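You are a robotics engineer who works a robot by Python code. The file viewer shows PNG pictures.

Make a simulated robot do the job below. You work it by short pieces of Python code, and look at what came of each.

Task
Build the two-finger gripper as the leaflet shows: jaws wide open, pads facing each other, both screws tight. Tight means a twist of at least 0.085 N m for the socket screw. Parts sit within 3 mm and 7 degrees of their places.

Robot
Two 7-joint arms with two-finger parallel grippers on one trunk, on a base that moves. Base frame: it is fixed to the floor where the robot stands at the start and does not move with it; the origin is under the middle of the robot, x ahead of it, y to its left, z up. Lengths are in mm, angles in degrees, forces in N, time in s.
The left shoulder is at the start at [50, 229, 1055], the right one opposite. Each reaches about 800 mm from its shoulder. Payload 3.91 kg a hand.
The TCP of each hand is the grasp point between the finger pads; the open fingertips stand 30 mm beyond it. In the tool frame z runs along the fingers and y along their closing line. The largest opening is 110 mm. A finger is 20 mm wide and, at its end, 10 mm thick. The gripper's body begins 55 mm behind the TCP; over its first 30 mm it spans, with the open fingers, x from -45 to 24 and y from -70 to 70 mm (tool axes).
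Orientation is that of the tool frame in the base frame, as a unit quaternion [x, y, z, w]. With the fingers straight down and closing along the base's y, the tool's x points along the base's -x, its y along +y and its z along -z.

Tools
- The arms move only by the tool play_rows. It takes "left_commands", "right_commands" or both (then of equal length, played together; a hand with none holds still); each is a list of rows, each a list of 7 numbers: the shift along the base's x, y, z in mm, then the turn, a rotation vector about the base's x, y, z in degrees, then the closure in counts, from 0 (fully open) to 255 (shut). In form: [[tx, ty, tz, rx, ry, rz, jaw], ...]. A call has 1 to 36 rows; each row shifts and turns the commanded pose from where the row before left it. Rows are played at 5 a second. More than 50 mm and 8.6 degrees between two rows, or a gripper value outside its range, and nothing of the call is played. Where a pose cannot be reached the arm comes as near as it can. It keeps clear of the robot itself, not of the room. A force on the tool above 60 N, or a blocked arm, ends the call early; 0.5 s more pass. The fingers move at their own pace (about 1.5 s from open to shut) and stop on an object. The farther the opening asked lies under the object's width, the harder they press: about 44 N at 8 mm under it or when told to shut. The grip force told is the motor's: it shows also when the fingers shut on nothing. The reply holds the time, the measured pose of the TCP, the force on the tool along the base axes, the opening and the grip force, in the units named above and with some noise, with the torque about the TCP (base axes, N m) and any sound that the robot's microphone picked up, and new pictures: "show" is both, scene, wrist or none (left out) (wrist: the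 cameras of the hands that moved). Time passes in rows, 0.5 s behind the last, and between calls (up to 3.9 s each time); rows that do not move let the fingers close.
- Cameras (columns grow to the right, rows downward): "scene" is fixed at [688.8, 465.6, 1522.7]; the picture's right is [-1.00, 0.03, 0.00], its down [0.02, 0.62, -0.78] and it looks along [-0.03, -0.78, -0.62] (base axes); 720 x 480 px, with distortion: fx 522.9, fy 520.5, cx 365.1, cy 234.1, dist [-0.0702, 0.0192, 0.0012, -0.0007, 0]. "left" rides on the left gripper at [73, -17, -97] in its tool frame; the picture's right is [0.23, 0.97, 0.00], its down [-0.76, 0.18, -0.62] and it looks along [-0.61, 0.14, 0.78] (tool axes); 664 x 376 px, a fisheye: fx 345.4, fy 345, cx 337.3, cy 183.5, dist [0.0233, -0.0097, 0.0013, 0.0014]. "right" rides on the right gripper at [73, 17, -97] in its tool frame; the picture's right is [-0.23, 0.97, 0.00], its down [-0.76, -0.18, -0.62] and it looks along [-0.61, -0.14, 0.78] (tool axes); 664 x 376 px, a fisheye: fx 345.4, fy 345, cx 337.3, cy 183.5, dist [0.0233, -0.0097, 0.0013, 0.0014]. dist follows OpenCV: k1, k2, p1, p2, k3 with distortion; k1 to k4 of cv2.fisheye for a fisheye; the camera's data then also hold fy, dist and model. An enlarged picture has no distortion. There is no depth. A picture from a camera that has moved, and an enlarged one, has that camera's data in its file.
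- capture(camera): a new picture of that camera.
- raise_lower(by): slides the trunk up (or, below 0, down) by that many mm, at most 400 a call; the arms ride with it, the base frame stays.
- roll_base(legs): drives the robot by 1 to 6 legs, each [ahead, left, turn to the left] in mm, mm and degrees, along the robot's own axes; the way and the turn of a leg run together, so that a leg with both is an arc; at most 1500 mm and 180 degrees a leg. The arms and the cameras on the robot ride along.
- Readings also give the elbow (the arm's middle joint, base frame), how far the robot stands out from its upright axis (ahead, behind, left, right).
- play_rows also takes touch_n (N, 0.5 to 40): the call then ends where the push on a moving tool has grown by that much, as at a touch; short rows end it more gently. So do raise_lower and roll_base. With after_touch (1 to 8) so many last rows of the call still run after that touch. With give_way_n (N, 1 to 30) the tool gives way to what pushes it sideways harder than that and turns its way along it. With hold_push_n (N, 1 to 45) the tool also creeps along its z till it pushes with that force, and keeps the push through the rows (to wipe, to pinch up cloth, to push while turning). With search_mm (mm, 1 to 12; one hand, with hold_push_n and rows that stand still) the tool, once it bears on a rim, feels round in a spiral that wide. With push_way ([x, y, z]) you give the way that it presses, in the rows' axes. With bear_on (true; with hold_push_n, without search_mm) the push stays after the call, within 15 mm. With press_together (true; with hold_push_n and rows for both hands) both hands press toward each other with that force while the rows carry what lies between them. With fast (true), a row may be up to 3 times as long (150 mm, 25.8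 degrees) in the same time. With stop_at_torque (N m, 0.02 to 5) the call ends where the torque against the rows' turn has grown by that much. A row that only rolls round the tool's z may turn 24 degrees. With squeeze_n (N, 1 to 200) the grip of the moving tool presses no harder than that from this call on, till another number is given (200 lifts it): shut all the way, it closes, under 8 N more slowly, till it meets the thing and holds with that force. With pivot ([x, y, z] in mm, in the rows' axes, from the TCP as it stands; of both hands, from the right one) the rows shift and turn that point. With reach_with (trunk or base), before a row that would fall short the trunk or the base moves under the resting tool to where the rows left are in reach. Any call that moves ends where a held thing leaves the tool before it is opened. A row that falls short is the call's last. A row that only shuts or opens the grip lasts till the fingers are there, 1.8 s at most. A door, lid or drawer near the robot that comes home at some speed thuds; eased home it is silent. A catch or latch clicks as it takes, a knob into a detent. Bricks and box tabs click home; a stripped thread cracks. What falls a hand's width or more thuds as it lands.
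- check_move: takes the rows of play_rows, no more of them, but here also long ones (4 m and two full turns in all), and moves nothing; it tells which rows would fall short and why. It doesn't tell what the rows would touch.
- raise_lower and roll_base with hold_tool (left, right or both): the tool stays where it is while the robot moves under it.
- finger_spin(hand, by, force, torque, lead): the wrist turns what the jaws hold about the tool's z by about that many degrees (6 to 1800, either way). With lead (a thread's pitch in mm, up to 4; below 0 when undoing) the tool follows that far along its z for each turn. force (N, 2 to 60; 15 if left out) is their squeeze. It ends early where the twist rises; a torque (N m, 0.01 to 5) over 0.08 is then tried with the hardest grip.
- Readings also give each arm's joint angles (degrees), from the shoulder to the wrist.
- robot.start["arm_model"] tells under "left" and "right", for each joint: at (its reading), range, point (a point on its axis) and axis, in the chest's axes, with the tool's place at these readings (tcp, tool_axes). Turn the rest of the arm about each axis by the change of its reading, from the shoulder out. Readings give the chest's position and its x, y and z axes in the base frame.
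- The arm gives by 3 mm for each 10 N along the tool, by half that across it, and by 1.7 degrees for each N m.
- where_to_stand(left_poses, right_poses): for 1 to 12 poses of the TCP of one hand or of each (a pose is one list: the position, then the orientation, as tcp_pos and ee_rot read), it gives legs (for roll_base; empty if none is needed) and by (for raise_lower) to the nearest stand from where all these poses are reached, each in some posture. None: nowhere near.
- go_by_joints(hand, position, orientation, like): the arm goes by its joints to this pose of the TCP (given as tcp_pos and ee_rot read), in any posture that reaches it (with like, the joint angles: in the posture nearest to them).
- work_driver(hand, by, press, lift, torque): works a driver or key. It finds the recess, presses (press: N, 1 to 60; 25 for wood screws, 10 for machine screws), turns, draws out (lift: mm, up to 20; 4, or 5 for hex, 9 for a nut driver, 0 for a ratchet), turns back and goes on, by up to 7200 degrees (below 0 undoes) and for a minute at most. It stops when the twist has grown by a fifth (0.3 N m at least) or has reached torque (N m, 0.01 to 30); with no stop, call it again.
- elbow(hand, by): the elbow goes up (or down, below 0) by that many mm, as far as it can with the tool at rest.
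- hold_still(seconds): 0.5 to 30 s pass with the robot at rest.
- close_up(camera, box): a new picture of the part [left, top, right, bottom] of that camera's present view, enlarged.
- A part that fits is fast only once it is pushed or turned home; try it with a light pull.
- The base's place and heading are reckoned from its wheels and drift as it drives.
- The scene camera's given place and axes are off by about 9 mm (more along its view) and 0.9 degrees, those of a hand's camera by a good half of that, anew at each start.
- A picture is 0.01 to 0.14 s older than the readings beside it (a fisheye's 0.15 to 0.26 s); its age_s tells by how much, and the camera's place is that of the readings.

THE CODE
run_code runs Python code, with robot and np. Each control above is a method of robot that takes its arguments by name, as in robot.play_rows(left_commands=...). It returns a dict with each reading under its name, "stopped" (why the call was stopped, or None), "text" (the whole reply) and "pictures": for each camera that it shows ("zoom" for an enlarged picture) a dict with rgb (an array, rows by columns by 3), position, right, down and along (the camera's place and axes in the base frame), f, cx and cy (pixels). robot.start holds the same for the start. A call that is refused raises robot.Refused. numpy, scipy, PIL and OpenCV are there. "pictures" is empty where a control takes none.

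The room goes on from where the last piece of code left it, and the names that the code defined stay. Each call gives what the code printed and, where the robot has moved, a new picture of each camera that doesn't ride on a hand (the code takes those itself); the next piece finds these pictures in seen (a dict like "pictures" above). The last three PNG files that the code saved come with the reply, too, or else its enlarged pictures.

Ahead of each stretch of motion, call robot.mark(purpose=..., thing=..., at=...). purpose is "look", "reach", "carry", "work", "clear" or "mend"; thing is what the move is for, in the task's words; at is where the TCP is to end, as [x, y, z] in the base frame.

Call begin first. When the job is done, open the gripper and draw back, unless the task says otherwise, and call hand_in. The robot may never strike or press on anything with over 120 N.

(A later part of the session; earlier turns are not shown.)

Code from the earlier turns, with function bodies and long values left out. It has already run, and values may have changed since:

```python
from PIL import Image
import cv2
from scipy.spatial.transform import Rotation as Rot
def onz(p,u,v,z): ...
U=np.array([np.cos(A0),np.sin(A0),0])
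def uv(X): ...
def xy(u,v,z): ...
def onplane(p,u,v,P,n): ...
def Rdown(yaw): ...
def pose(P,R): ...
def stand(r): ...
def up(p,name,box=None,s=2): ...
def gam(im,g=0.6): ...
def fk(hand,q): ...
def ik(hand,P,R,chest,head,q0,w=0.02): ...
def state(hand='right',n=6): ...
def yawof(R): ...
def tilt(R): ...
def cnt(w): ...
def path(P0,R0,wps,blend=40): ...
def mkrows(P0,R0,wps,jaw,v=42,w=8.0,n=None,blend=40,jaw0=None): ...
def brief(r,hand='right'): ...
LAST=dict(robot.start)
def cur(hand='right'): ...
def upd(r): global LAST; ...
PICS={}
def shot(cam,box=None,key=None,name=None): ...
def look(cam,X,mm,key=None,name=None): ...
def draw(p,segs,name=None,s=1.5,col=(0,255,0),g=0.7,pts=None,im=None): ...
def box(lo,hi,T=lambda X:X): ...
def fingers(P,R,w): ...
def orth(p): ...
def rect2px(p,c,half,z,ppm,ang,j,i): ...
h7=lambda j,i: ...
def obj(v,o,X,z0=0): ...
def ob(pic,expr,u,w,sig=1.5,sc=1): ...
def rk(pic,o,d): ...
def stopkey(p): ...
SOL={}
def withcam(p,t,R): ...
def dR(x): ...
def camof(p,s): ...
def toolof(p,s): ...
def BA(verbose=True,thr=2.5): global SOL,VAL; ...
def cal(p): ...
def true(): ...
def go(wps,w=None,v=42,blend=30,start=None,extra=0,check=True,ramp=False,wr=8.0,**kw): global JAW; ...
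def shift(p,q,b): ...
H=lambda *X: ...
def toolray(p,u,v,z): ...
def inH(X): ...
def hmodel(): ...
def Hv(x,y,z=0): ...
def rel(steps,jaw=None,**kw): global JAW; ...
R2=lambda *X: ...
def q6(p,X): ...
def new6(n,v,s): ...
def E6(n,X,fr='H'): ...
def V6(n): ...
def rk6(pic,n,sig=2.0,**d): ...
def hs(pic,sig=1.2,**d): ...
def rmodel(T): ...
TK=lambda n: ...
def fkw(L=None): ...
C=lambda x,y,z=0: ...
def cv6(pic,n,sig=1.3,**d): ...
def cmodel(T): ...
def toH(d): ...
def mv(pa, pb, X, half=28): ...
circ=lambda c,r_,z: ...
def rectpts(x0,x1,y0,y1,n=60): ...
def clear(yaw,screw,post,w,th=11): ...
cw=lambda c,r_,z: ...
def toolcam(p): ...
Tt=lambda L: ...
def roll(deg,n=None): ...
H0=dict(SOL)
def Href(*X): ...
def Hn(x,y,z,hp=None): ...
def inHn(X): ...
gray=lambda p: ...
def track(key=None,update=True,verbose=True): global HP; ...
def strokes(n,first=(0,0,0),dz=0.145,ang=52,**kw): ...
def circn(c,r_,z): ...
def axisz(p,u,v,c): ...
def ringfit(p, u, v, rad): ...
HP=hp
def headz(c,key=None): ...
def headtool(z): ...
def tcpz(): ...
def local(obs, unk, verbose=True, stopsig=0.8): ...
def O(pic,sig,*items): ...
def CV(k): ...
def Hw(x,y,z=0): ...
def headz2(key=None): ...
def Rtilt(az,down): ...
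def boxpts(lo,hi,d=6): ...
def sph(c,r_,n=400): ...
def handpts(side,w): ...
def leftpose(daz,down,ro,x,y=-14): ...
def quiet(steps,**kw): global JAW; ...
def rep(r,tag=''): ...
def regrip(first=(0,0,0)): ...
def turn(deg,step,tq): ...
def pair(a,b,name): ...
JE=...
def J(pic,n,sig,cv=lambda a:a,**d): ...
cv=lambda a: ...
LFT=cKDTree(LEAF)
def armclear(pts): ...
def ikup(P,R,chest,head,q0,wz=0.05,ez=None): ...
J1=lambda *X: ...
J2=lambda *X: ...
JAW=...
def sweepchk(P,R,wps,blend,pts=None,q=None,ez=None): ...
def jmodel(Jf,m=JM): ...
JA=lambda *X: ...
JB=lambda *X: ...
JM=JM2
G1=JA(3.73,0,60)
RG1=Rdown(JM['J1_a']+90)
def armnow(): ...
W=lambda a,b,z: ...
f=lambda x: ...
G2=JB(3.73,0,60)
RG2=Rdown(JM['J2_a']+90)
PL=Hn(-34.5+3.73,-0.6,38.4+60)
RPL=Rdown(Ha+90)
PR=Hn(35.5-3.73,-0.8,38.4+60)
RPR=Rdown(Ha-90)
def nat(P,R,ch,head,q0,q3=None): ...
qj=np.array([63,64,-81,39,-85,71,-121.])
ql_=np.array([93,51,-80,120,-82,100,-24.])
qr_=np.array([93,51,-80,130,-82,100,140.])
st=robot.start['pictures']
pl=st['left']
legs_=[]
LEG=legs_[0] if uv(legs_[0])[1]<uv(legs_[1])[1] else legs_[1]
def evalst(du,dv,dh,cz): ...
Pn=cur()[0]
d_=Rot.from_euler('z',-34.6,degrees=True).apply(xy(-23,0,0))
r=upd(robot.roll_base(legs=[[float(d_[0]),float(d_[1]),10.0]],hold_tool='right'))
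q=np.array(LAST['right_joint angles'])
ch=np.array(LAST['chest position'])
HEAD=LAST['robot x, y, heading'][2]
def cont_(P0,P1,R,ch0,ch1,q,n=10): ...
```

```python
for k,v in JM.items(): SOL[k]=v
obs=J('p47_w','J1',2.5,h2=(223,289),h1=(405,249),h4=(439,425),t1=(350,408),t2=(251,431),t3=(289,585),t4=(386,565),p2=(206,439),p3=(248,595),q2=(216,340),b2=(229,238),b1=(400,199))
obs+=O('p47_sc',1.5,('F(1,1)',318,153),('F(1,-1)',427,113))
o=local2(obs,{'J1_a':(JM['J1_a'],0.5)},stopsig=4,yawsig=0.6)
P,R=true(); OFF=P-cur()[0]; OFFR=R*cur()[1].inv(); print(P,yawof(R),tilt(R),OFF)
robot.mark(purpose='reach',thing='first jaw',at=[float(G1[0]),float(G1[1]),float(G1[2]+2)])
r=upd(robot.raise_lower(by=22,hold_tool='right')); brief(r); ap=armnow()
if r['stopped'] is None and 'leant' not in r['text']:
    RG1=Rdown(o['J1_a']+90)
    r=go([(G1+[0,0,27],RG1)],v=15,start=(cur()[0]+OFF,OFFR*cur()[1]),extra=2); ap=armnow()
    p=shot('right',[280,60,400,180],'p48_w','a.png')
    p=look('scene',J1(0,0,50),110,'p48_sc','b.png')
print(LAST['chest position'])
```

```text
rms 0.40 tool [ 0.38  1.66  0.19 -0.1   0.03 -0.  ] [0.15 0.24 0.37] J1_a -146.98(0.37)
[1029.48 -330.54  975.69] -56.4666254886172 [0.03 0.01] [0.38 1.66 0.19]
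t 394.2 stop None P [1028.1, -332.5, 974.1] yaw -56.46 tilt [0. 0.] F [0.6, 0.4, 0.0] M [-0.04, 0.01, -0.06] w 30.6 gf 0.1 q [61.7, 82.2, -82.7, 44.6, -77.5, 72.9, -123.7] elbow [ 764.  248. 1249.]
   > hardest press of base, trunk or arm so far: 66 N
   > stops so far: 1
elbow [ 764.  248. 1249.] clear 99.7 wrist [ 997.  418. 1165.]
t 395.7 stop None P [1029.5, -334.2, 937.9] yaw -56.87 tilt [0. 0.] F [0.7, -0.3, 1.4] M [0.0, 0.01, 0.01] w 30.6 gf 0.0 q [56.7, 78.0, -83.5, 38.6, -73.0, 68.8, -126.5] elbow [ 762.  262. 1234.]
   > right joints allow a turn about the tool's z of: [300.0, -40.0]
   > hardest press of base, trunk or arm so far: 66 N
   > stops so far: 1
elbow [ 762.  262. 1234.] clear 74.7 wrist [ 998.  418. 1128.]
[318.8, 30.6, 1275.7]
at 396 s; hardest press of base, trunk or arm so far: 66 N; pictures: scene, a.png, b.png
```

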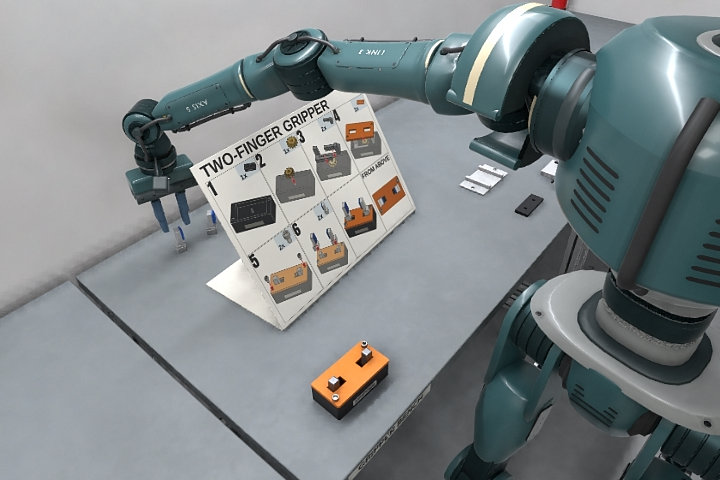

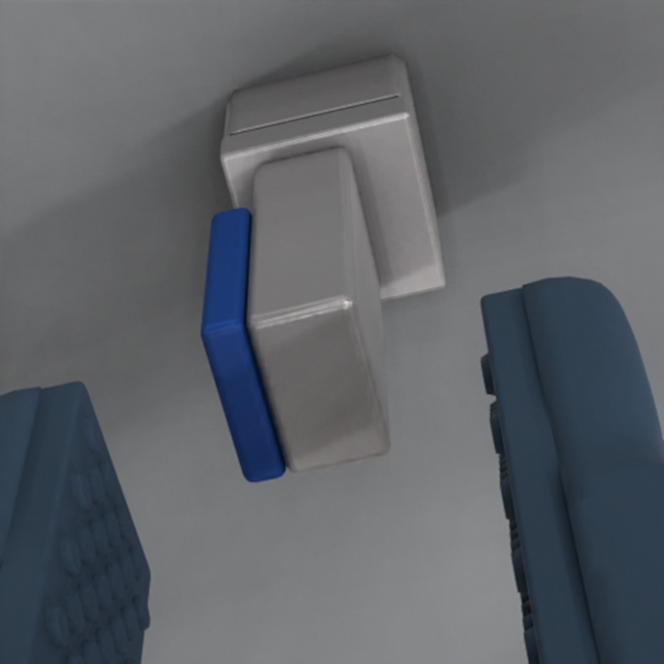

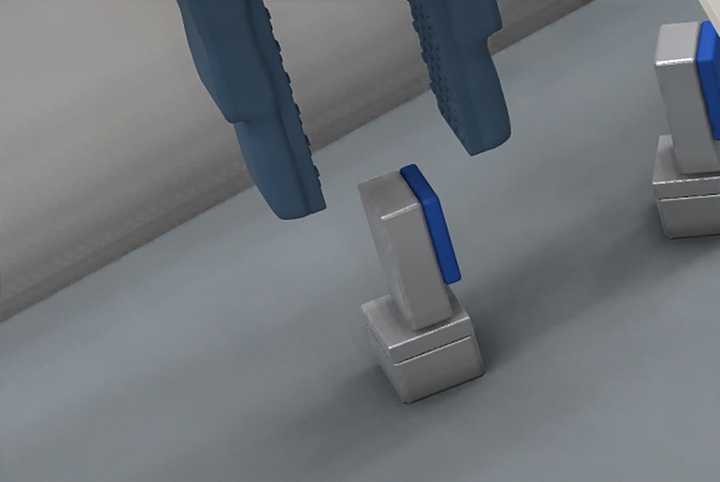

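```python
obs=J('p48_w','J1',2.5,h2=(220,154),h1=(410,111),h4=(445,286),t1=(355,295),t2=(247,318),t3=(288,474),t4=(392,452),p2=(200,328),p3=(245,484),q2=(212,212),b2=(228,94),b1=(402,51))
obs+=O('p48_sc',1.5,('F(1,1)',326,208),('F(1,-1)',471,155))
o=local2(obs,{'J1_a':(-147.0,0.35)},stopsig=3,yawsig=0.5)
P,R=true(); print(P,yawof(R),tilt(R),P-cur()[0]); print('to grasp (tool)',R.inv().apply(G1-P))
```

```text
rms 0.44 tool [ 0.99  1.87  0.96  0.05  0.04 -0.04] [0.12 0.2  0.33] J1_a -146.96(0.29)
[1030.49 -332.33  938.86] -56.910992736521166 [-0.04  0.05] [0.99 1.87 0.96]
to grasp (tool) [-0.34 -0.97 28.57]
at 396 s; hardest press of base, trunk or arm so far: 66 N; pictures: none, as the robot has not moved
```

```python
d=G1+[0,0,1]-P
r=rel([d*0.2,d*0.3,d*0.3,d*0.2,(0,0,0)]); ap=armnow()
if r['stopped'] is None and 'leant' not in r['text']:
    r=rel([(0,0,0),(0,0,0),(0,0,0)],jaw=255)
    p=shot('right',[280,90,400,210],'p49_w','a.png')
    p=look('scene',J1(0,0,35),90,'p49_sc','b.png')
```

```text
t 396.9 stop None P [1030.5, -335.6, 911.1] yaw -56.87 tilt [0. 0.] F [0.7, -0.1, -0.4] M [-0.03, -0.01, 0.03] w 30.6 gf 0.0 q [52.9, 74.0, -83.3, 32.5, -69.7, 66.5, -129.9] elbow [ 757.  276. 1213.]
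   > right joints allow a turn about the tool's z of: [300.0, -40.0]
   > hardest press of base, trunk or arm so far: 66 N
   > stops so far: 1
elbow [ 757.  276. 1213.] clear 54.4 wrist [ 999.  416. 1101.]
t 398.0 stop None P [1030.5, -335.5, 911.1] yaw -56.87 tilt [0. 0.] F [0.3, -0.2, 0.0] M [0.01, 0.0, -0.03] w 12.2 gf 43.4 q [52.9, 74.0, -83.3, 32.5, -69.7, 66.4, -129.9] elbow [ 757.  276. 1213.]
   > right joints allow a turn about the tool's z of: [300.0, -40.0]
   > hardest press of base, trunk or arm so far: 66 N
   > stops so far: 1
at 398 s; hardest press of base, trunk or arm so far: 66 N; pictures: scene, a.png, b.png
```

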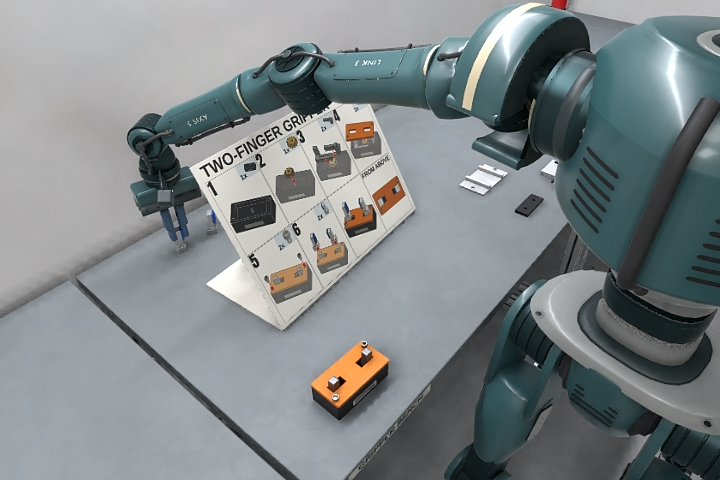

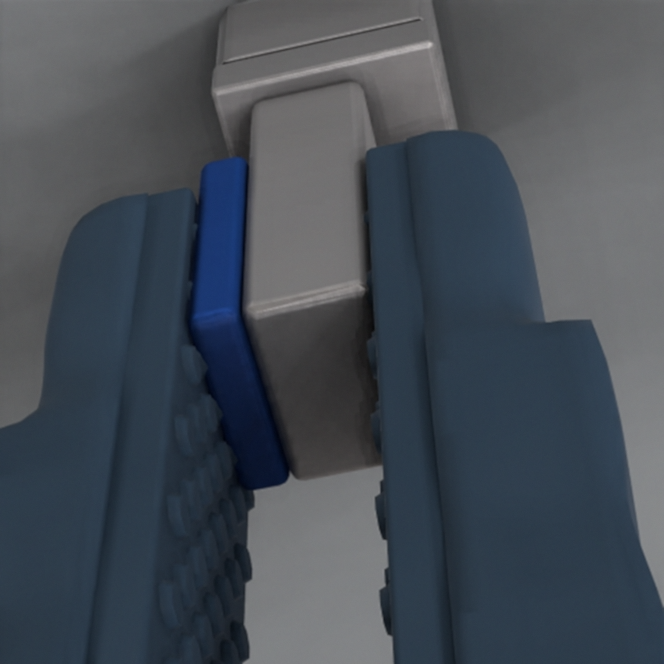

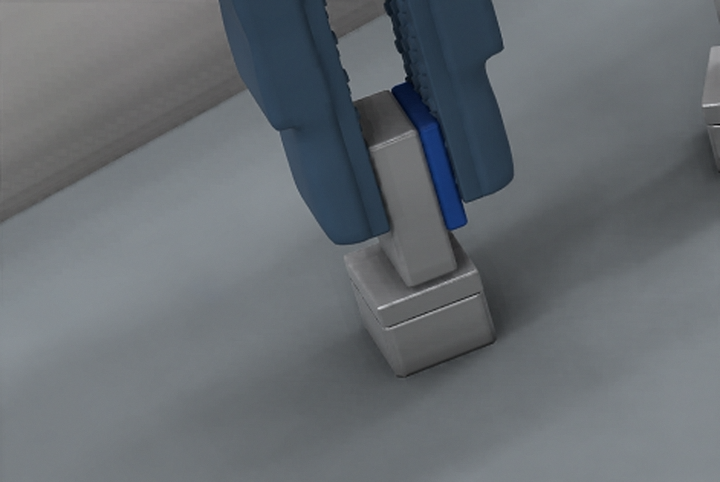

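```python
def sweepchk(P,R,wps,blend,pts,step=8):
    pp=path(P,R,wps,blend); out=[]; q=np.array(LAST['right_joint angles']); ch=np.array(LAST['chest position'])
    for i,(p_,r_) in enumerate(pp[::2]+[pp[-1]]):
        q,e,a_=ikup(p_,r_,ch,HEAD,q,wz=0.0)
        if i%(step//2)==0 or i==len(pp[::2]):
            W=p_+r_.apply(pts); out.append((*uv(p_),LFT.query(W)[0].min(),1087-(W@U).max(),armclear(a_),e,a_[3][2],*q))
    return np.array(out)
HJ=np.r_[handpts('right',13),boxpts(np.array([-10,-14,10]),np.array([10,14,62]),3)]
OFF=np.array([0.8,1.8,0.6]); P=cur()[0]+OFF; R=cur()[1]
Ha=H0['H_a']+HP[2]; RPL=Rdown(Ha+90); HOVL=Hn(-34.5+3.73,-0.6,51.3+9+61.4); print(uv(HOVL))
uh,vh,zh_=uv(HOVL); u0,v0,_=uv(P)
wps=[(xy(u0,v0,1215),R),(xy(730,470,1215),Rdown(-48)),(xy(uh+8,vh,1040),RPL),(HOVL,RPL)]
print(sweepchk(P,R,wps,70,HJ).round(0))
rows=mkrows(P,R,wps,JAW,v=38,blend=70); print(len(rows)); print(robot.check_move(right_commands=rows)['text'])
```

```text
[531.99 484.51 971.99]
[[ 999.  420.  912.   75.   26.   54.    0. 1214.   53.   74.  -83.   32.  -70.   67. -130.]
 [ 999.  420.  960.   53.   26.   89.    0. 1241.   59.   80.  -82.   41.  -76.   71. -125.]
 [ 999.  420. 1007.   52.   26.  120.    0. 1258.   65.   84.  -80.   46.  -82.   78. -122.]
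 [ 999.  420. 1055.   58.   26.  146.    0. 1268.   71.   86.  -76.   49.  -88.   86. -121.]
 [ 999.  420. 1103.   91.   26.  167.    0. 1274.   78.   86.  -72.   49.  -94.   94. -121.]
 [ 999.  420. 1152.  135.   26.  183.    0. 1280.   85.   85.  -67.   47. -103.  103. -122.]
 [ 984.  422. 1196.  129.   41.  193.    0. 1286.   91.   84.  -64.   51. -108.  111. -121.]
 [ 944.  430. 1214.   97.   81.  203.    0. 1295.  157.   88. -134.   64.  -99.  112. -112.]
 [ 910.  436. 1215.   68.  115.  201.   13. 1293.  167.   88. -144.   71.  -96.  112. -106.]
 [ 883.  441. 1215.   49.  142.  199.   22. 1290.  166.   89. -144.   76.  -94.  112. -101.]
 [ 856.  446. 1215.   40.  169.  197.   28. 1288.  166.   89. -144.   82.  -92.  112.  -96.]
 [ 829.  451. 1215.   40.  196.  196.   31. 1286.  166.   89. -144.   88.  -90.  112.  -90.]
 [ 802.  456. 1215.   50.  223.  195.   31. 1286.  166.   90. -144.   94.  -88.  112.  -85.]
 [ 750.  465. 1209.   88.  275.  198.    0. 1287.   82.   95.  -60.  108.  -82.  111.  -76.]
 [ 701.  472. 1185.  120.  324.  197.    0. 1285.   81.   94.  -61.  118.  -80.  107.  -67.]
 [ 667.  475. 1157.  135.  359.  194.    0. 1284.   78.   93.  -64.  124.  -81.  102.  -61.]
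 [ 643.  477. 1135.  145.  383.  191.    0. 1281.   77.   91.  -66.  128.  -83.   98.  -57.]
 [ 619.  478. 1113.  155.  406.  186.    0. 1276.   74.   89.  -68.  131.  -86.   95.  -52.]
 [ 595.  480. 1091.  165.  430.  180.    0. 1270.   72.   86.  -70.  134.  -90.   92.  -47.]
 [ 572.  482. 1069.  175.  454.  171.    0. 1260.   70.   82.  -73.  136.  -94.   90.  -42.]
 [ 552.  484. 1049.  182.  473.  162.    0. 1249.   68.   78.  -75.  137.  -98.   89.  -38.]
 [ 541.  484. 1028.  181.  485.  155.    0. 1240.   65.   76.  -77.  137. -102.   87.  -36.]
 [ 536.  485. 1007.  175.  489.  149.    0. 1232.   63.   74.  -79.  136. -106.   84.  -35.]
 [ 535.  485. 1000.  172.  490.  148.    0. 1229.   62.   74.  -80.  135. -108.   84.  -35.]
 [ 534.  485.  992.  169.  491.  146.    0. 1226.   61.   73.  -81.  135. -109.   83.  -35.]
 [ 533.  485.  984.  167.  492.  144.    0. 1224.   60.   73.  -81.  134. -110.   82.  -34.]
 [ 533.  485.  977.  164.  493.  142.    0. 1221.   59.   72.  -82.  134. -112.   81.  -34.]
 [ 532.  485.  972.  163.  493.  141.    0. 1219.   59.   72.  -82.  134. -112.   81.  -34.]]
25
every row is in reach
at 398 s; hardest press of base, trunk or arm so far: 66 N; pictures: scene
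```

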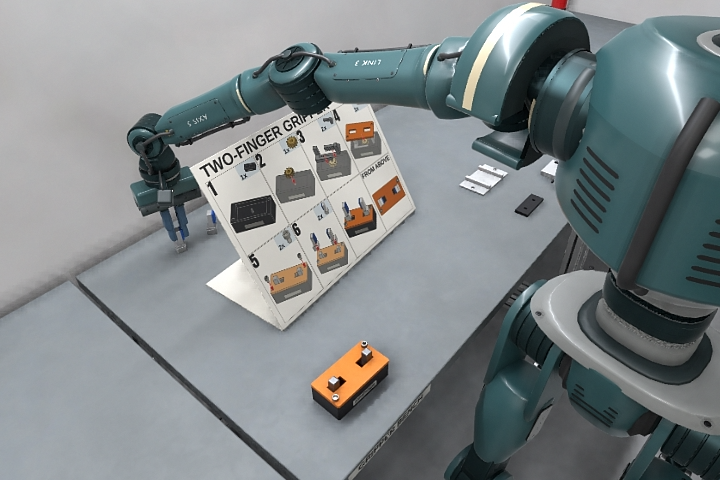

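```python
wps=[(xy(u0,v0,1050),R),(xy(925,512,1150),Rdown(-53)),(xy(770,522,1140),Rdown(-48)),(xy(uh+6,vh,1030),RPL),(HOVL,RPL)]
S_=sweepchk(P,R,wps,70,HJ); print(S_.round(0))
rows=mkrows(P,R,wps,JAW,v=38,blend=70); print(len(rows)); print(robot.check_move(right_commands=rows)['text'])
```

```text
[[ 999.  420.  912.   75.   26.   54.    0. 1214.   53.   74.  -83.   32.  -70.   67. -130.]
 [ 999.  420.  927.   67.   26.   67.    0. 1224.   55.   76.  -83.   36.  -72.   68. -128.]
 [ 999.  420.  943.   60.   26.   78.    0. 1233.   57.   78.  -83.   39.  -73.   69. -126.]
 [ 999.  420.  959.   53.   26.   89.    0. 1241.   59.   80.  -83.   41.  -75.   71. -125.]
 [ 999.  420.  974.   52.   26.   99.    0. 1247.   61.   82.  -82.   43.  -77.   73. -124.]
 [ 999.  420.  994.   52.   26.  112.    0. 1254.   64.   83.  -81.   45.  -80.   76. -123.]
 [ 993.  428. 1042.   47.   32.  139.    0. 1265.   70.   86.  -77.   50.  -86.   83. -120.]
 [ 976.  449. 1081.   63.   50.  158.    0. 1270.   75.   86.  -74.   55.  -91.   90. -115.]
 [ 968.  459. 1092.   73.   57.  163.    0. 1271.   76.   85.  -73.   57.  -93.   92. -114.]
 [ 966.  462. 1095.   76.   60.  164.    0. 1271.   77.   85.  -73.   57.  -93.   93. -113.]
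 [ 963.  464. 1099.   79.   62.  165.    0. 1272.   77.   85.  -73.   58.  -93.   93. -113.]
 [ 961.  467. 1102.   82.   64.  167.    0. 1272.   78.   85.  -72.   58.  -94.   94. -112.]
 [ 959.  470. 1105.   86.   66.  168.    0. 1272.   78.   85.  -72.   58.  -94.   95. -112.]
 [ 929.  496. 1131.   77.   96.  178.    0. 1274.   81.   83.  -70.   64.  -96.   99. -107.]
 [ 883.  513. 1145.   56.  142.  184.    0. 1276.   82.   84.  -69.   75.  -94.  102.  -98.]
 [ 854.  517. 1145.   51.  171.  185.    0. 1276.   81.   86.  -70.   82.  -92.  102.  -93.]
 [ 851.  517. 1145.   50.  175.  185.    0. 1276.   81.   86.  -70.   83.  -92.  101.  -93.]
 [ 847.  517. 1145.   50.  178.  185.    0. 1276.   81.   86.  -70.   84.  -92.  101.  -92.]
 [ 844.  517. 1145.   49.  181.  186.    0. 1276.   81.   86.  -70.   84.  -92.  101.  -92.]
 [ 841.  517. 1145.   49.  184.  186.    0. 1276.   81.   86.  -70.   85.  -92.  101.  -91.]
 [ 804.  519. 1140.   56.  222.  186.    0. 1277.   80.   87.  -70.   94.  -90.  100.  -85.]
 [ 748.  517. 1127.   74.  278.  187.    0. 1277.   79.   89.  -71.  105.  -88.   97.  -76.]
 [ 700.  511. 1107.   95.  326.  186.    0. 1276.   77.   89.  -73.  115.  -88.   94.  -68.]
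 [ 670.  506. 1093.  110.  355.  184.    0. 1274.   76.   88.  -74.  120.  -90.   92.  -62.]
 [ 640.  501. 1078.  126.  385.  181.    0. 1271.   75.   87.  -76.  125.  -91.   90.  -57.]
 [ 610.  496. 1064.  142.  415.  176.    0. 1266.   73.   85.  -77.  129.  -94.   88.  -51.]
 [ 580.  491. 1050.  160.  445.  170.    0. 1259.   72.   82.  -79.  133.  -97.   87.  -44.]
 [ 555.  487. 1037.  174.  471.  163.    0. 1250.   70.   78.  -80.  136. -100.   86.  -39.]
 [ 541.  485. 1023.  179.  484.  158.    0. 1243.   68.   76.  -82.  136. -103.   85.  -36.]
 [ 535.  485. 1004.  174.  490.  152.    0. 1236.   66.   74.  -84.  136. -107.   83.  -34.]
 [ 535.  485.  997.  172.  491.  151.    0. 1233.   65.   74.  -84.  135. -108.   82.  -34.]
 [ 534.  485.  991.  169.  491.  149.    0. 1231.   64.   73.  -85.  135. -109.   82.  -34.]
 [ 533.  485.  984.  167.  492.  148.    0. 1229.   64.   73.  -85.  134. -110.   81.  -34.]
 [ 533.  485.  978.  165.  493.  146.    0. 1226.   63.   73.  -86.  134. -111.   80.  -34.]
 [ 532.  485.  972.  163.  493.  145.    0. 1224.   62.   72.  -86.  134. -112.   79.  -34.]]
22
every row is in reach
at 398 s; hardest press of base, trunk or arm so far: 66 N; pictures: scene
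```

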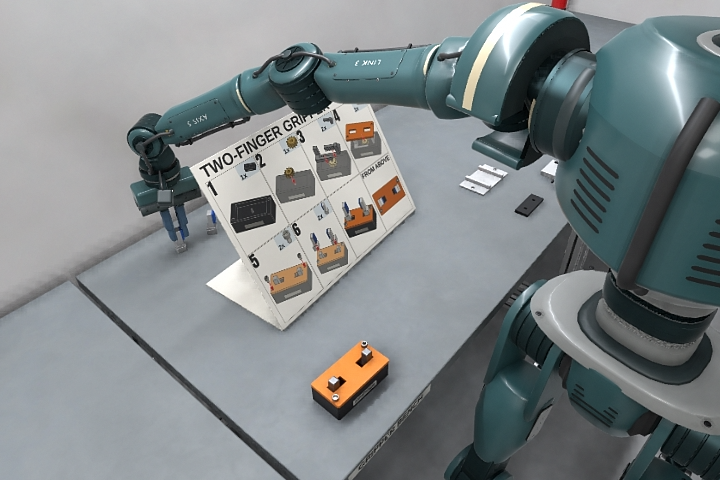

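```python
robot.mark(purpose='carry',thing='first jaw',at=[float(x) for x in Hn(-30.8,-0.6,99.8)])
r=go(wps,v=36,blend=70,start=(P,R),extra=2); ap=armnow()
p=shot('right',[250,70,430,250],'p50_w','a.png')
p=look('scene',Hn(-32,0,66),75,'p50_sc','b.png')
```

```text
t 403.1 stop None P [716.5, 19.4, 970.6] yaw -43.43 tilt [-0.15 -0.06] F [0.5, 0.9, -0.6] M [0.02, 0.0, 0.03] w 12.2 gf 43.3 q [57.7, 71.7, -83.1, 133.2, -113.6, 79.7, -33.9] elbow [ 756.  292. 1222.]
   > right joints allow a turn about the tool's z of: [210.0, -140.0]
   > hardest press of base, trunk or arm so far: 66 N
   > stops so far: 1
elbow [ 756.  292. 1222.] clear 144.3 wrist [ 531.  483. 1161.]
at 403 s; hardest press of base, trunk or arm so far: 66 N; pictures: scene, a.png, b.png
```

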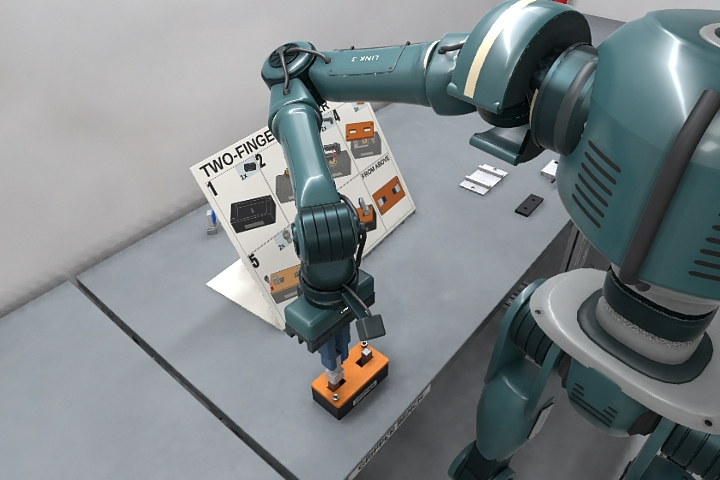

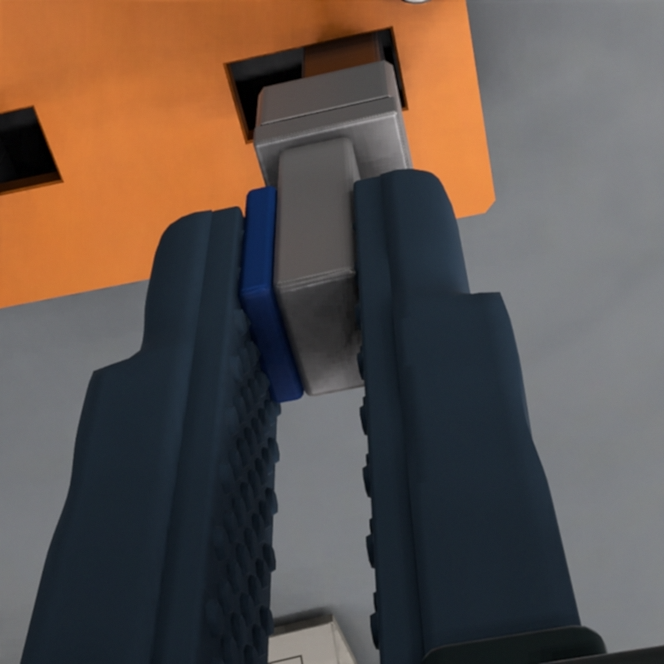

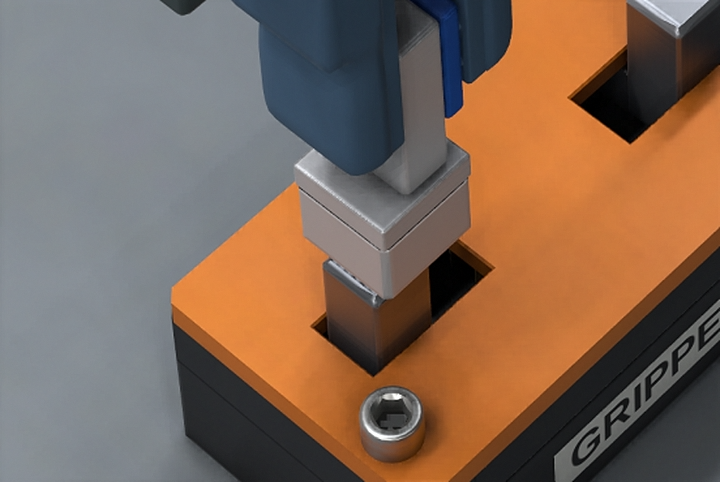

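```python
p=shot('right',[300,70,380,150],'p50_w2'); Image.fromarray(gam(np.asarray(p['rgb']),0.7)).save('a.png')
p=shot('right',[190,20,430,260],'p50_w3'); Image.fromarray(gam(np.asarray(p['rgb']),0.7)).save('b.png')
track('p50_h')
print(np.array([R.inv().apply(JA(0,0,0)-np.array([1031.3,-333.7,911.7]))]))
Image.fromarray(cv2.resize(gam(np.asarray(PICS['p50_sc']['rgb']),0.7)[100:420,240:540],None,fx=3,fy=3,interpolation=cv2.INTER_CUBIC)).save('c.png')
```

```text
housing [ 0.66  0.5  -2.3 ] n 4 rms px 0.25
Traceback (most recent call last):
  File "code148", line 4, in <module>
    print(np.array([R.inv().apply(JA(0,0,0)-np.array([1031.3,-333.7,911.7]))]))
                                  ~~^^^^^^^
  File "code131", line 10, in <lambda>
    JA=lambda *X:obj(s_,'J1',X); JB=lambda *X:obj(s_,'J2',X)
                 ~~~^^^^^^^^^^^
  File "code24", line 18, in obj
    a=np.radians(v[o+'_a']); c,s=np.cos(a),np.sin(a); X=np.array(X,float)
                 ~^^^^^^^^
TypeError: string indices must be integers, not 'str'
at 403 s; hardest press of base, trunk or arm so far: 66 N; pictures: a.png, b.png
```

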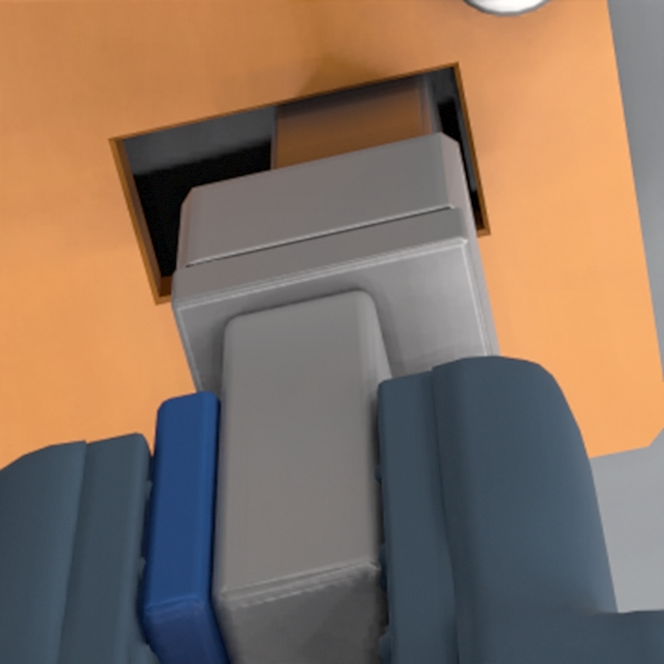

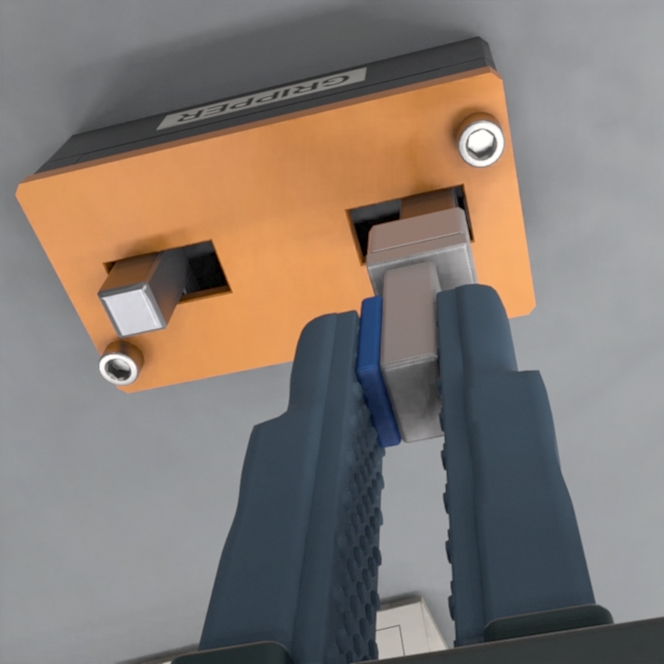

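```python
JA=lambda *X:obj(SOL,'J1',X); JB=lambda *X:obj(SOL,'J2',X)
def JH(pic,sig,**d): return [(pic,'H(*q6((ax,ay,az,aA,aB,aC),%s))'%JE[k],*a,sig) for k,a in d.items()]
obs=JH('p50_w2',3,b2=(180,189),b1=(455,129),h2=(171,305),h1=(471,236),t2=(212,592),t1=(381,557),p2=(141,603),q2=(158,402))
obs+=JH('p50_w3',1.5,t3=(402,443),p3=(383,448),t2=(383,364),p2=(357,369))
obs+=JH('p50_sc',1.5,h1=(384,234),h2=(471,154),h4=(292,166),b1=(387,303),b2=(472,226),b4=(301,236))
obs+=O('p50_w2',2,(CV('LiF'),108,139),(CV('LoF'),458,62),(CV('LoB'),491,235),(CV('LiB'),157,303))
obs+=O('p50_w3',1.5,(CV('cLF2'),489,67),(CV('cLF'),503,79),(CV('cLB'),536,305),(CV('cLB2'),529,315),(CV('cRF'),21,182),(CV('cRF2'),16,194),(CV('cRB'),128,392),(CV('RiF'),212,239),(CV('RiB'),232,292),(CV('RoF'),103,263),('H(prx,pry,pz)',132,309))
obs+=O('p50_sc',1.2,(CV('LoF'),373,376),(CV('LoB'),310,326),(CV('LiF'),494,269),(CV('RiF'),630,143),(CV('RiB'),569,98),('F(1,1)',405,139))
obs+=O('q42',1.5,('H(plx,ply,pz)',387/1.5,398/1.5),('H(prx,pry,pz)',738/1.5,91/1.5))
unk={'cx_':(-0.3,.5),'cy_':(-0.8,.5),'ca_':(0,0.3),'plx':(-34.5,.5),'ply':(-0.6,.5),'prx':(33.6,1),'pry':(-1,1),'pz':(51.3,.5),'ax':(-34.5,3),'ay':(0,3),'az':(60,3),'aA':(0,1),'aB':(0,1),'aC':(0,1)}
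o=local2(obs,unk,stopsig=3,yawsig=0.5)
def postm(x,y,z1=51.3,h=6):
    c=[(-h,-h),(h,-h),(h,h),(-h,h)]
    return [np.array([Hn(x+a,y+b,z) for a,b in c+c[:1]]) for z in (36.5,z1-0.8)]+[np.array([Hn(x+a,y+b,36.5),Hn(x+a,y+b,z1-0.8)]) for a,b in c]
Jf=lambda *X:Hn(*q6([o[k] for k in ('ax','ay','az','aA','aB','aC')],X))
for k,n in [('p50_w2','a.png'),('p50_sc','b.png')]:
    im=draw(cal(k),jmodel(Jf,JM)[:6],None,s=1.5); draw(cal(k),postm(o['plx'],o['ply'],o['pz']),n,s=1.5,col=(255,0,0),im=im)
P,R=true(); print(inHn(P),yawof(R)-Ha-90,tilt(R),P-cur()[0])
```

```text
rms 0.97 tool [ 1.69  0.19  0.08  0.05 -0.01  0.19] [0.13 0.2  0.27] cx_ -0.44(0.09), cy_ -0.86(0.10), ca_ -0.20(0.15), plx -34.56(0.30), ply -0.61(0.31), prx 33.46(0.33), pry -1.47(0.32), pz 51.20(0.41), ax -32.97(0.19), ay -1.82(0.23), az 58.22(0.44), aA 0.55(0.37), aB -0.18(0.19), aC -0.19(0.23)
  off p50_w3 H(*q6((cx_,cy_,36.55,ca_,0,0),(-Hx+2,-Hy,0))) [2.34 5.86]
[-29.44  -0.91 120.39] 0.21806870316343918 [-0.14 -0.02] [1.69 0.19 0.08]
at 403 s; hardest press of base, trunk or arm so far: 66 N; pictures: a.png, b.png
```

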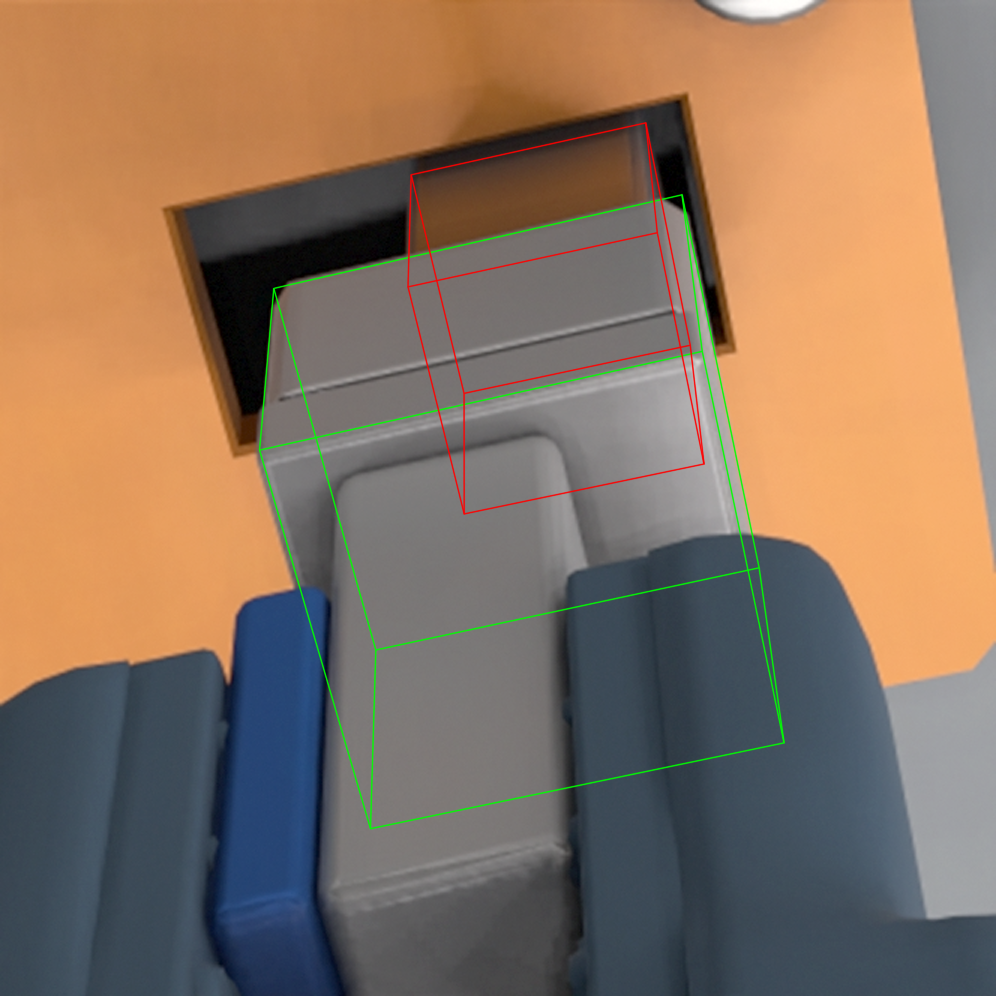

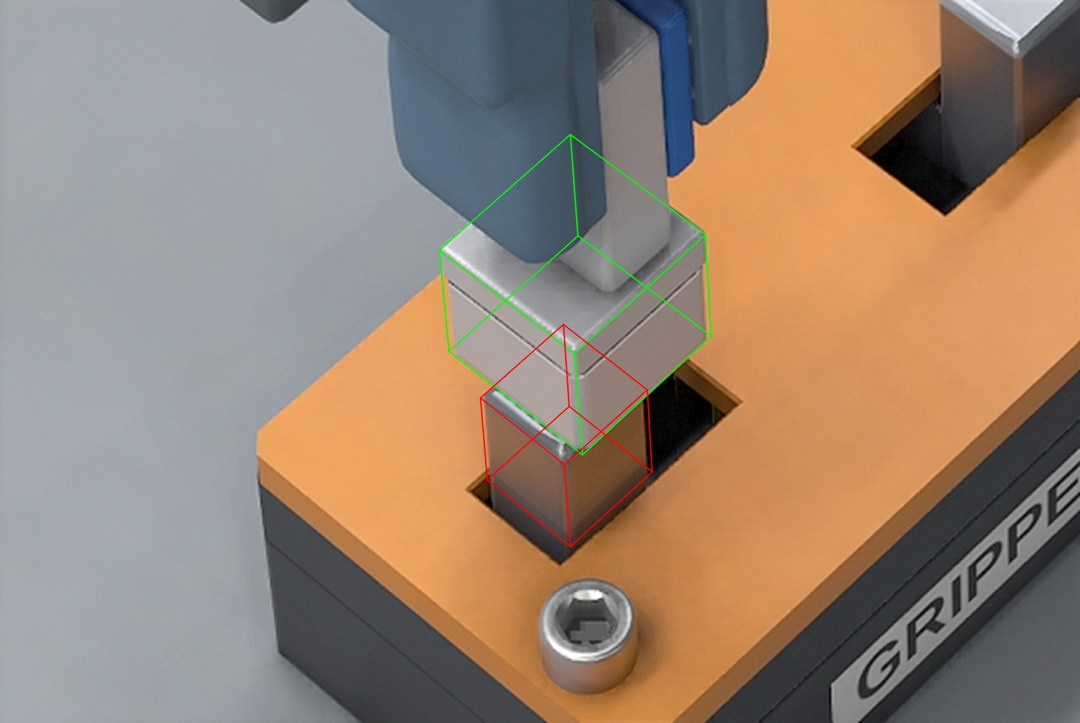

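```python
d=Hw(o['plx']-o['ax'],o['ply']-o['ay'],0); Z0=cur()[0][2]; Zj0=o['az']; PJ0=fkw()
r=rel([(*(d[:2]*0.6),-1.5,0,0,-0.15),(*(d[:2]*0.4),-1.5,0,0,-0.15),(0,0,-1.5),(0,0,-1.5)]+[(0,0,-1.5)]*3+[(0,0,-2)]*7,touch_n=5)
print('jaw bottom z',Zj0+cur()[0][2]-Z0, Rot.from_euler('z',-Ha,degrees=True).apply(fkw()-PJ0))
p=look('scene',Hn(-32,0,56),75,'p51_sc','b.png'); p=shot('right',[270,70,410,210],'p51_w','a.png')
```

```text
t 406.4 stop stopped in row 14 (right hand): the force on the tool changed by as much as was asked; the commanded pose now lies on the row's line, as far along as the tool got P [719.6, 19.3, 952.2] yaw -43.79 tilt [-0.32  0.13] F [-1.2, 0.3, 0.7] M [-0.01, 0.09, -0.01] w 12.2 gf 43.9 q [55.5, 70.9, -84.2, 130.9, -116.2, 77.3, -34.2] elbow [ 755.  292. 1215.]
   > right joints allow a turn about the tool's z of: [210.0, -140.0]
   > heard: snap
   > hardest press of base, trunk or arm so far: 66 N
   > stops so far: 1
   > stopped in row 14 (right hand): the force on the tool changed by as much as was asked; the commanded pose now lies on the row's line, as far along as the tool got
jaw bottom z 39.82390158005876 [ -1.78   2.35 -18.98]
at 406 s; hardest press of base, trunk or arm so far: 66 N; pictures: scene, b.png, a.png
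```

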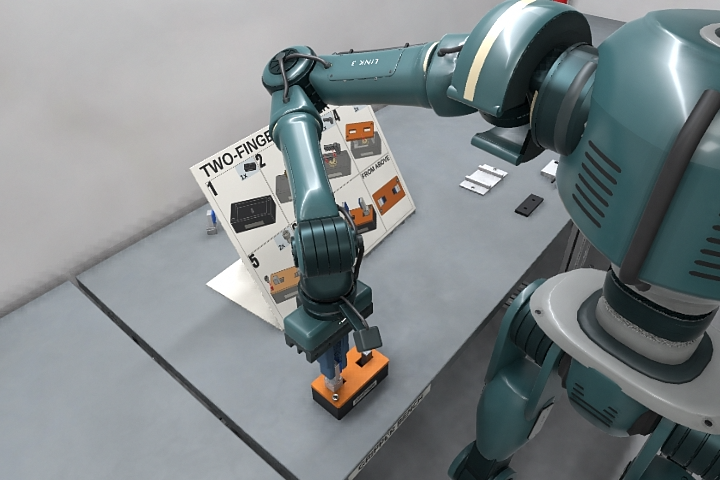

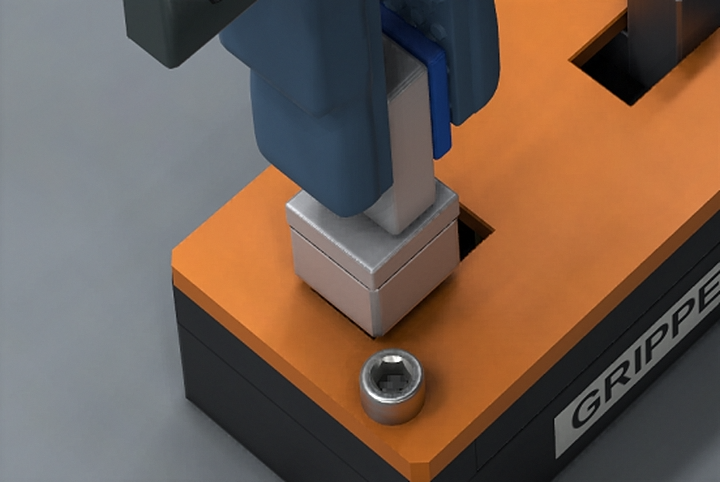

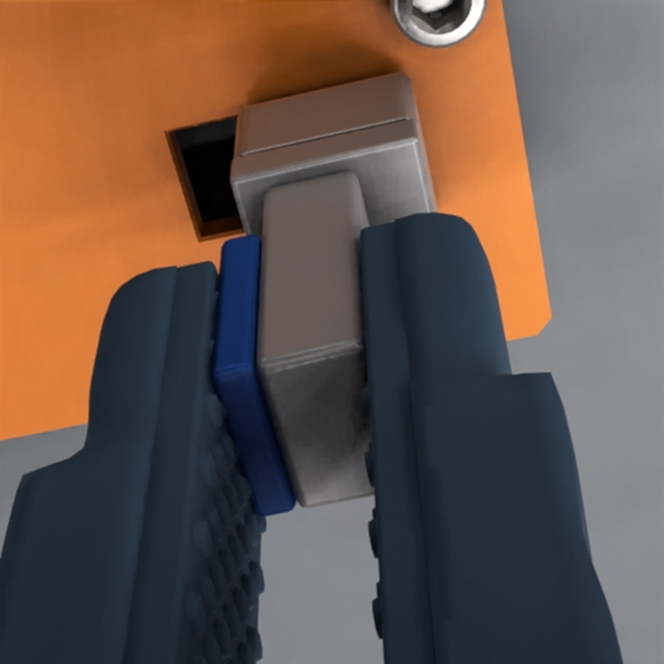

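```python
robot.mark(purpose='work',thing='first jaw (press home)',at=[float(x) for x in cur()[0]+[0,0,-1]])
PJ1=fkw()
r=rel([(0,0,-1)]*7,touch_n=14)
print(Rot.from_euler('z',-Ha,degrees=True).apply(fkw()-PJ1))
p=look('scene',Hn(-32,0,50),55,'p52_sc','b.png'); p=shot('right',[300,85,380,165],'p52_w'); Image.fromarray(gam(np.asarray(p['rgb']),0.7)).save('a.png'); p=track('p52_h')
```

```text
t 408.3 stop stopped in row 7 (right hand): the force on the tool changed by as much as was asked; the commanded pose now lies on the row's line, as far along as the tool got P [720.1, 18.6, 951.4] yaw -43.94 tilt [-0.06  0.15] F [-1.3, 0.0, -0.5] M [0.04, 0.06, 0.05] w 12.2 gf 43.5 q [55.4, 70.9, -84.1, 130.9, -116.3, 77.3, -34.2] elbow [ 758.  294. 1213.]
   > right joints allow a turn about the tool's z of: [210.0, -140.0]
   > hardest press of base, trunk or arm so far: 66 N
   > stops so far: 1
   > stopped in row 7 (right hand): the force on the tool changed by as much as was asked; the commanded pose now lies on the row's line, as far along as the tool got
[-0.21  0.13 -0.14]
housing [ 0.49  0.92 -2.77] n 3 rms px 0.98
at 408 s; hardest press of base, trunk or arm so far: 66 N; pictures: scene, b.png, a.png
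```

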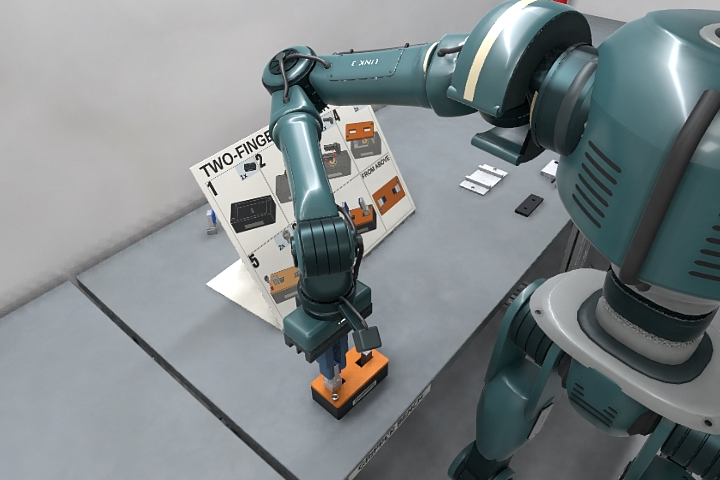

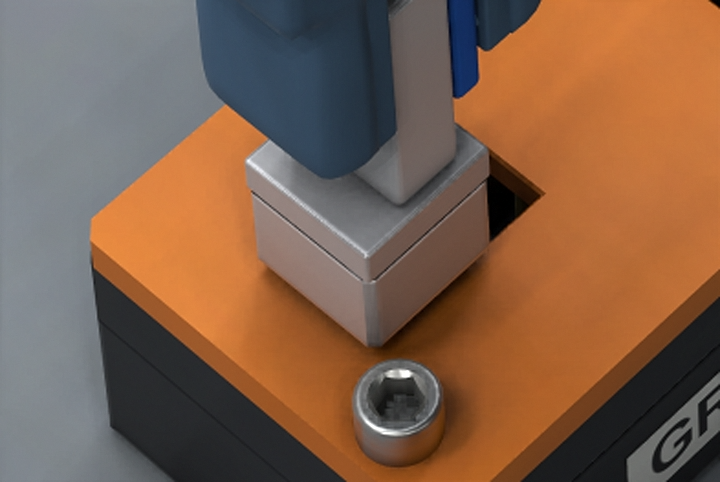

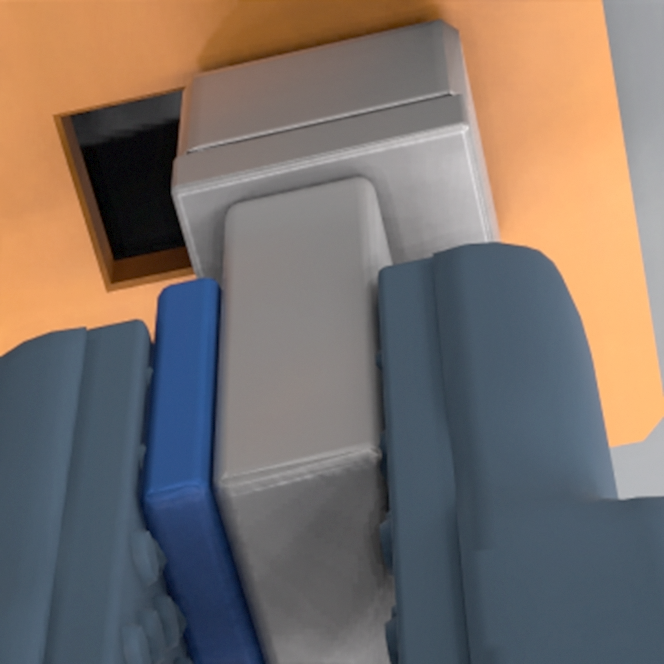

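```python
robot.mark(purpose='work',thing='first jaw (slide wide open, light pull)',at=[float(x) for x in cur()[0]+Hw(-2.4,0,1.5)])
PJ1=fkw(); d=Hw(-0.8,0,0)
r=rel([d,d,d,(0,0,0),(0,0,0),(0,0,0)]); print(LAST.get('right_mean force'),Rot.from_euler('z',-Ha,degrees=True).apply(fkw()-PJ1))
p=look('scene',Hn(0,0,45),110,'p53_sc','b.png'); p=shot('right',[300,85,380,165],'p53_w'); Image.fromarray(gam(np.asarray(p['rgb']),0.7)).save('a.png'); p=track('p53_h')
r=rel([(0,0,0.7),(0,0,0.7),(0,0,0),(0,0,0),(0,0,0),(0,0,0)]); print(LAST.get('right_mean force'),Rot.from_euler('z',-Ha,degrees=True).apply(fkw()-PJ1))
p=shot('right',[300,85,380,165],'p54_w'); Image.fromarray(gam(np.asarray(p['rgb']),0.7)).save('c.png')
```

```text
t 409.5 stop None P [720.5, 18.5, 952.2] yaw -43.79 tilt [-0.3  -0.13] F [-1.5, -0.5, 3.0] M [-0.08, 0.04, 0.01] w 12.2 gf 44.3 q [55.5, 70.5, -84.0, 130.6, -116.0, 77.6, -34.3] elbow [ 755.  296. 1216.]
   > right joints allow a turn about the tool's z of: [210.0, -140.0]
   > hardest press of base, trunk or arm so far: 66 N
   > stops so far: 1
[-1.14, -1.15, 3.51] [-1.07 -0.86  0.24]
housing [ 0.5   0.95 -2.71] n 3 rms px 0.24
t 411.0 stop None P [720.5, 18.9, 952.2] yaw -43.79 tilt [-0.19 -0.17] F [-0.7, -0.9, 0.0] M [-0.11, -0.02, -0.01] w 12.2 gf 43.6 q [55.5, 70.4, -84.0, 130.7, -116.2, 77.7, -34.0] elbow [ 755.  296. 1216.]
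   > right joints allow a turn about the tool's z of: [210.0, -140.0]
   > hardest press of base, trunk or arm so far: 66 N
   > stops so far: 1
[-0.17, -1.03, 0.05] [-1.42 -1.19  0.21]
at 411 s; hardest press of base, trunk or arm so far: 66 N; pictures: scene, b.png, a.png, c.png
```

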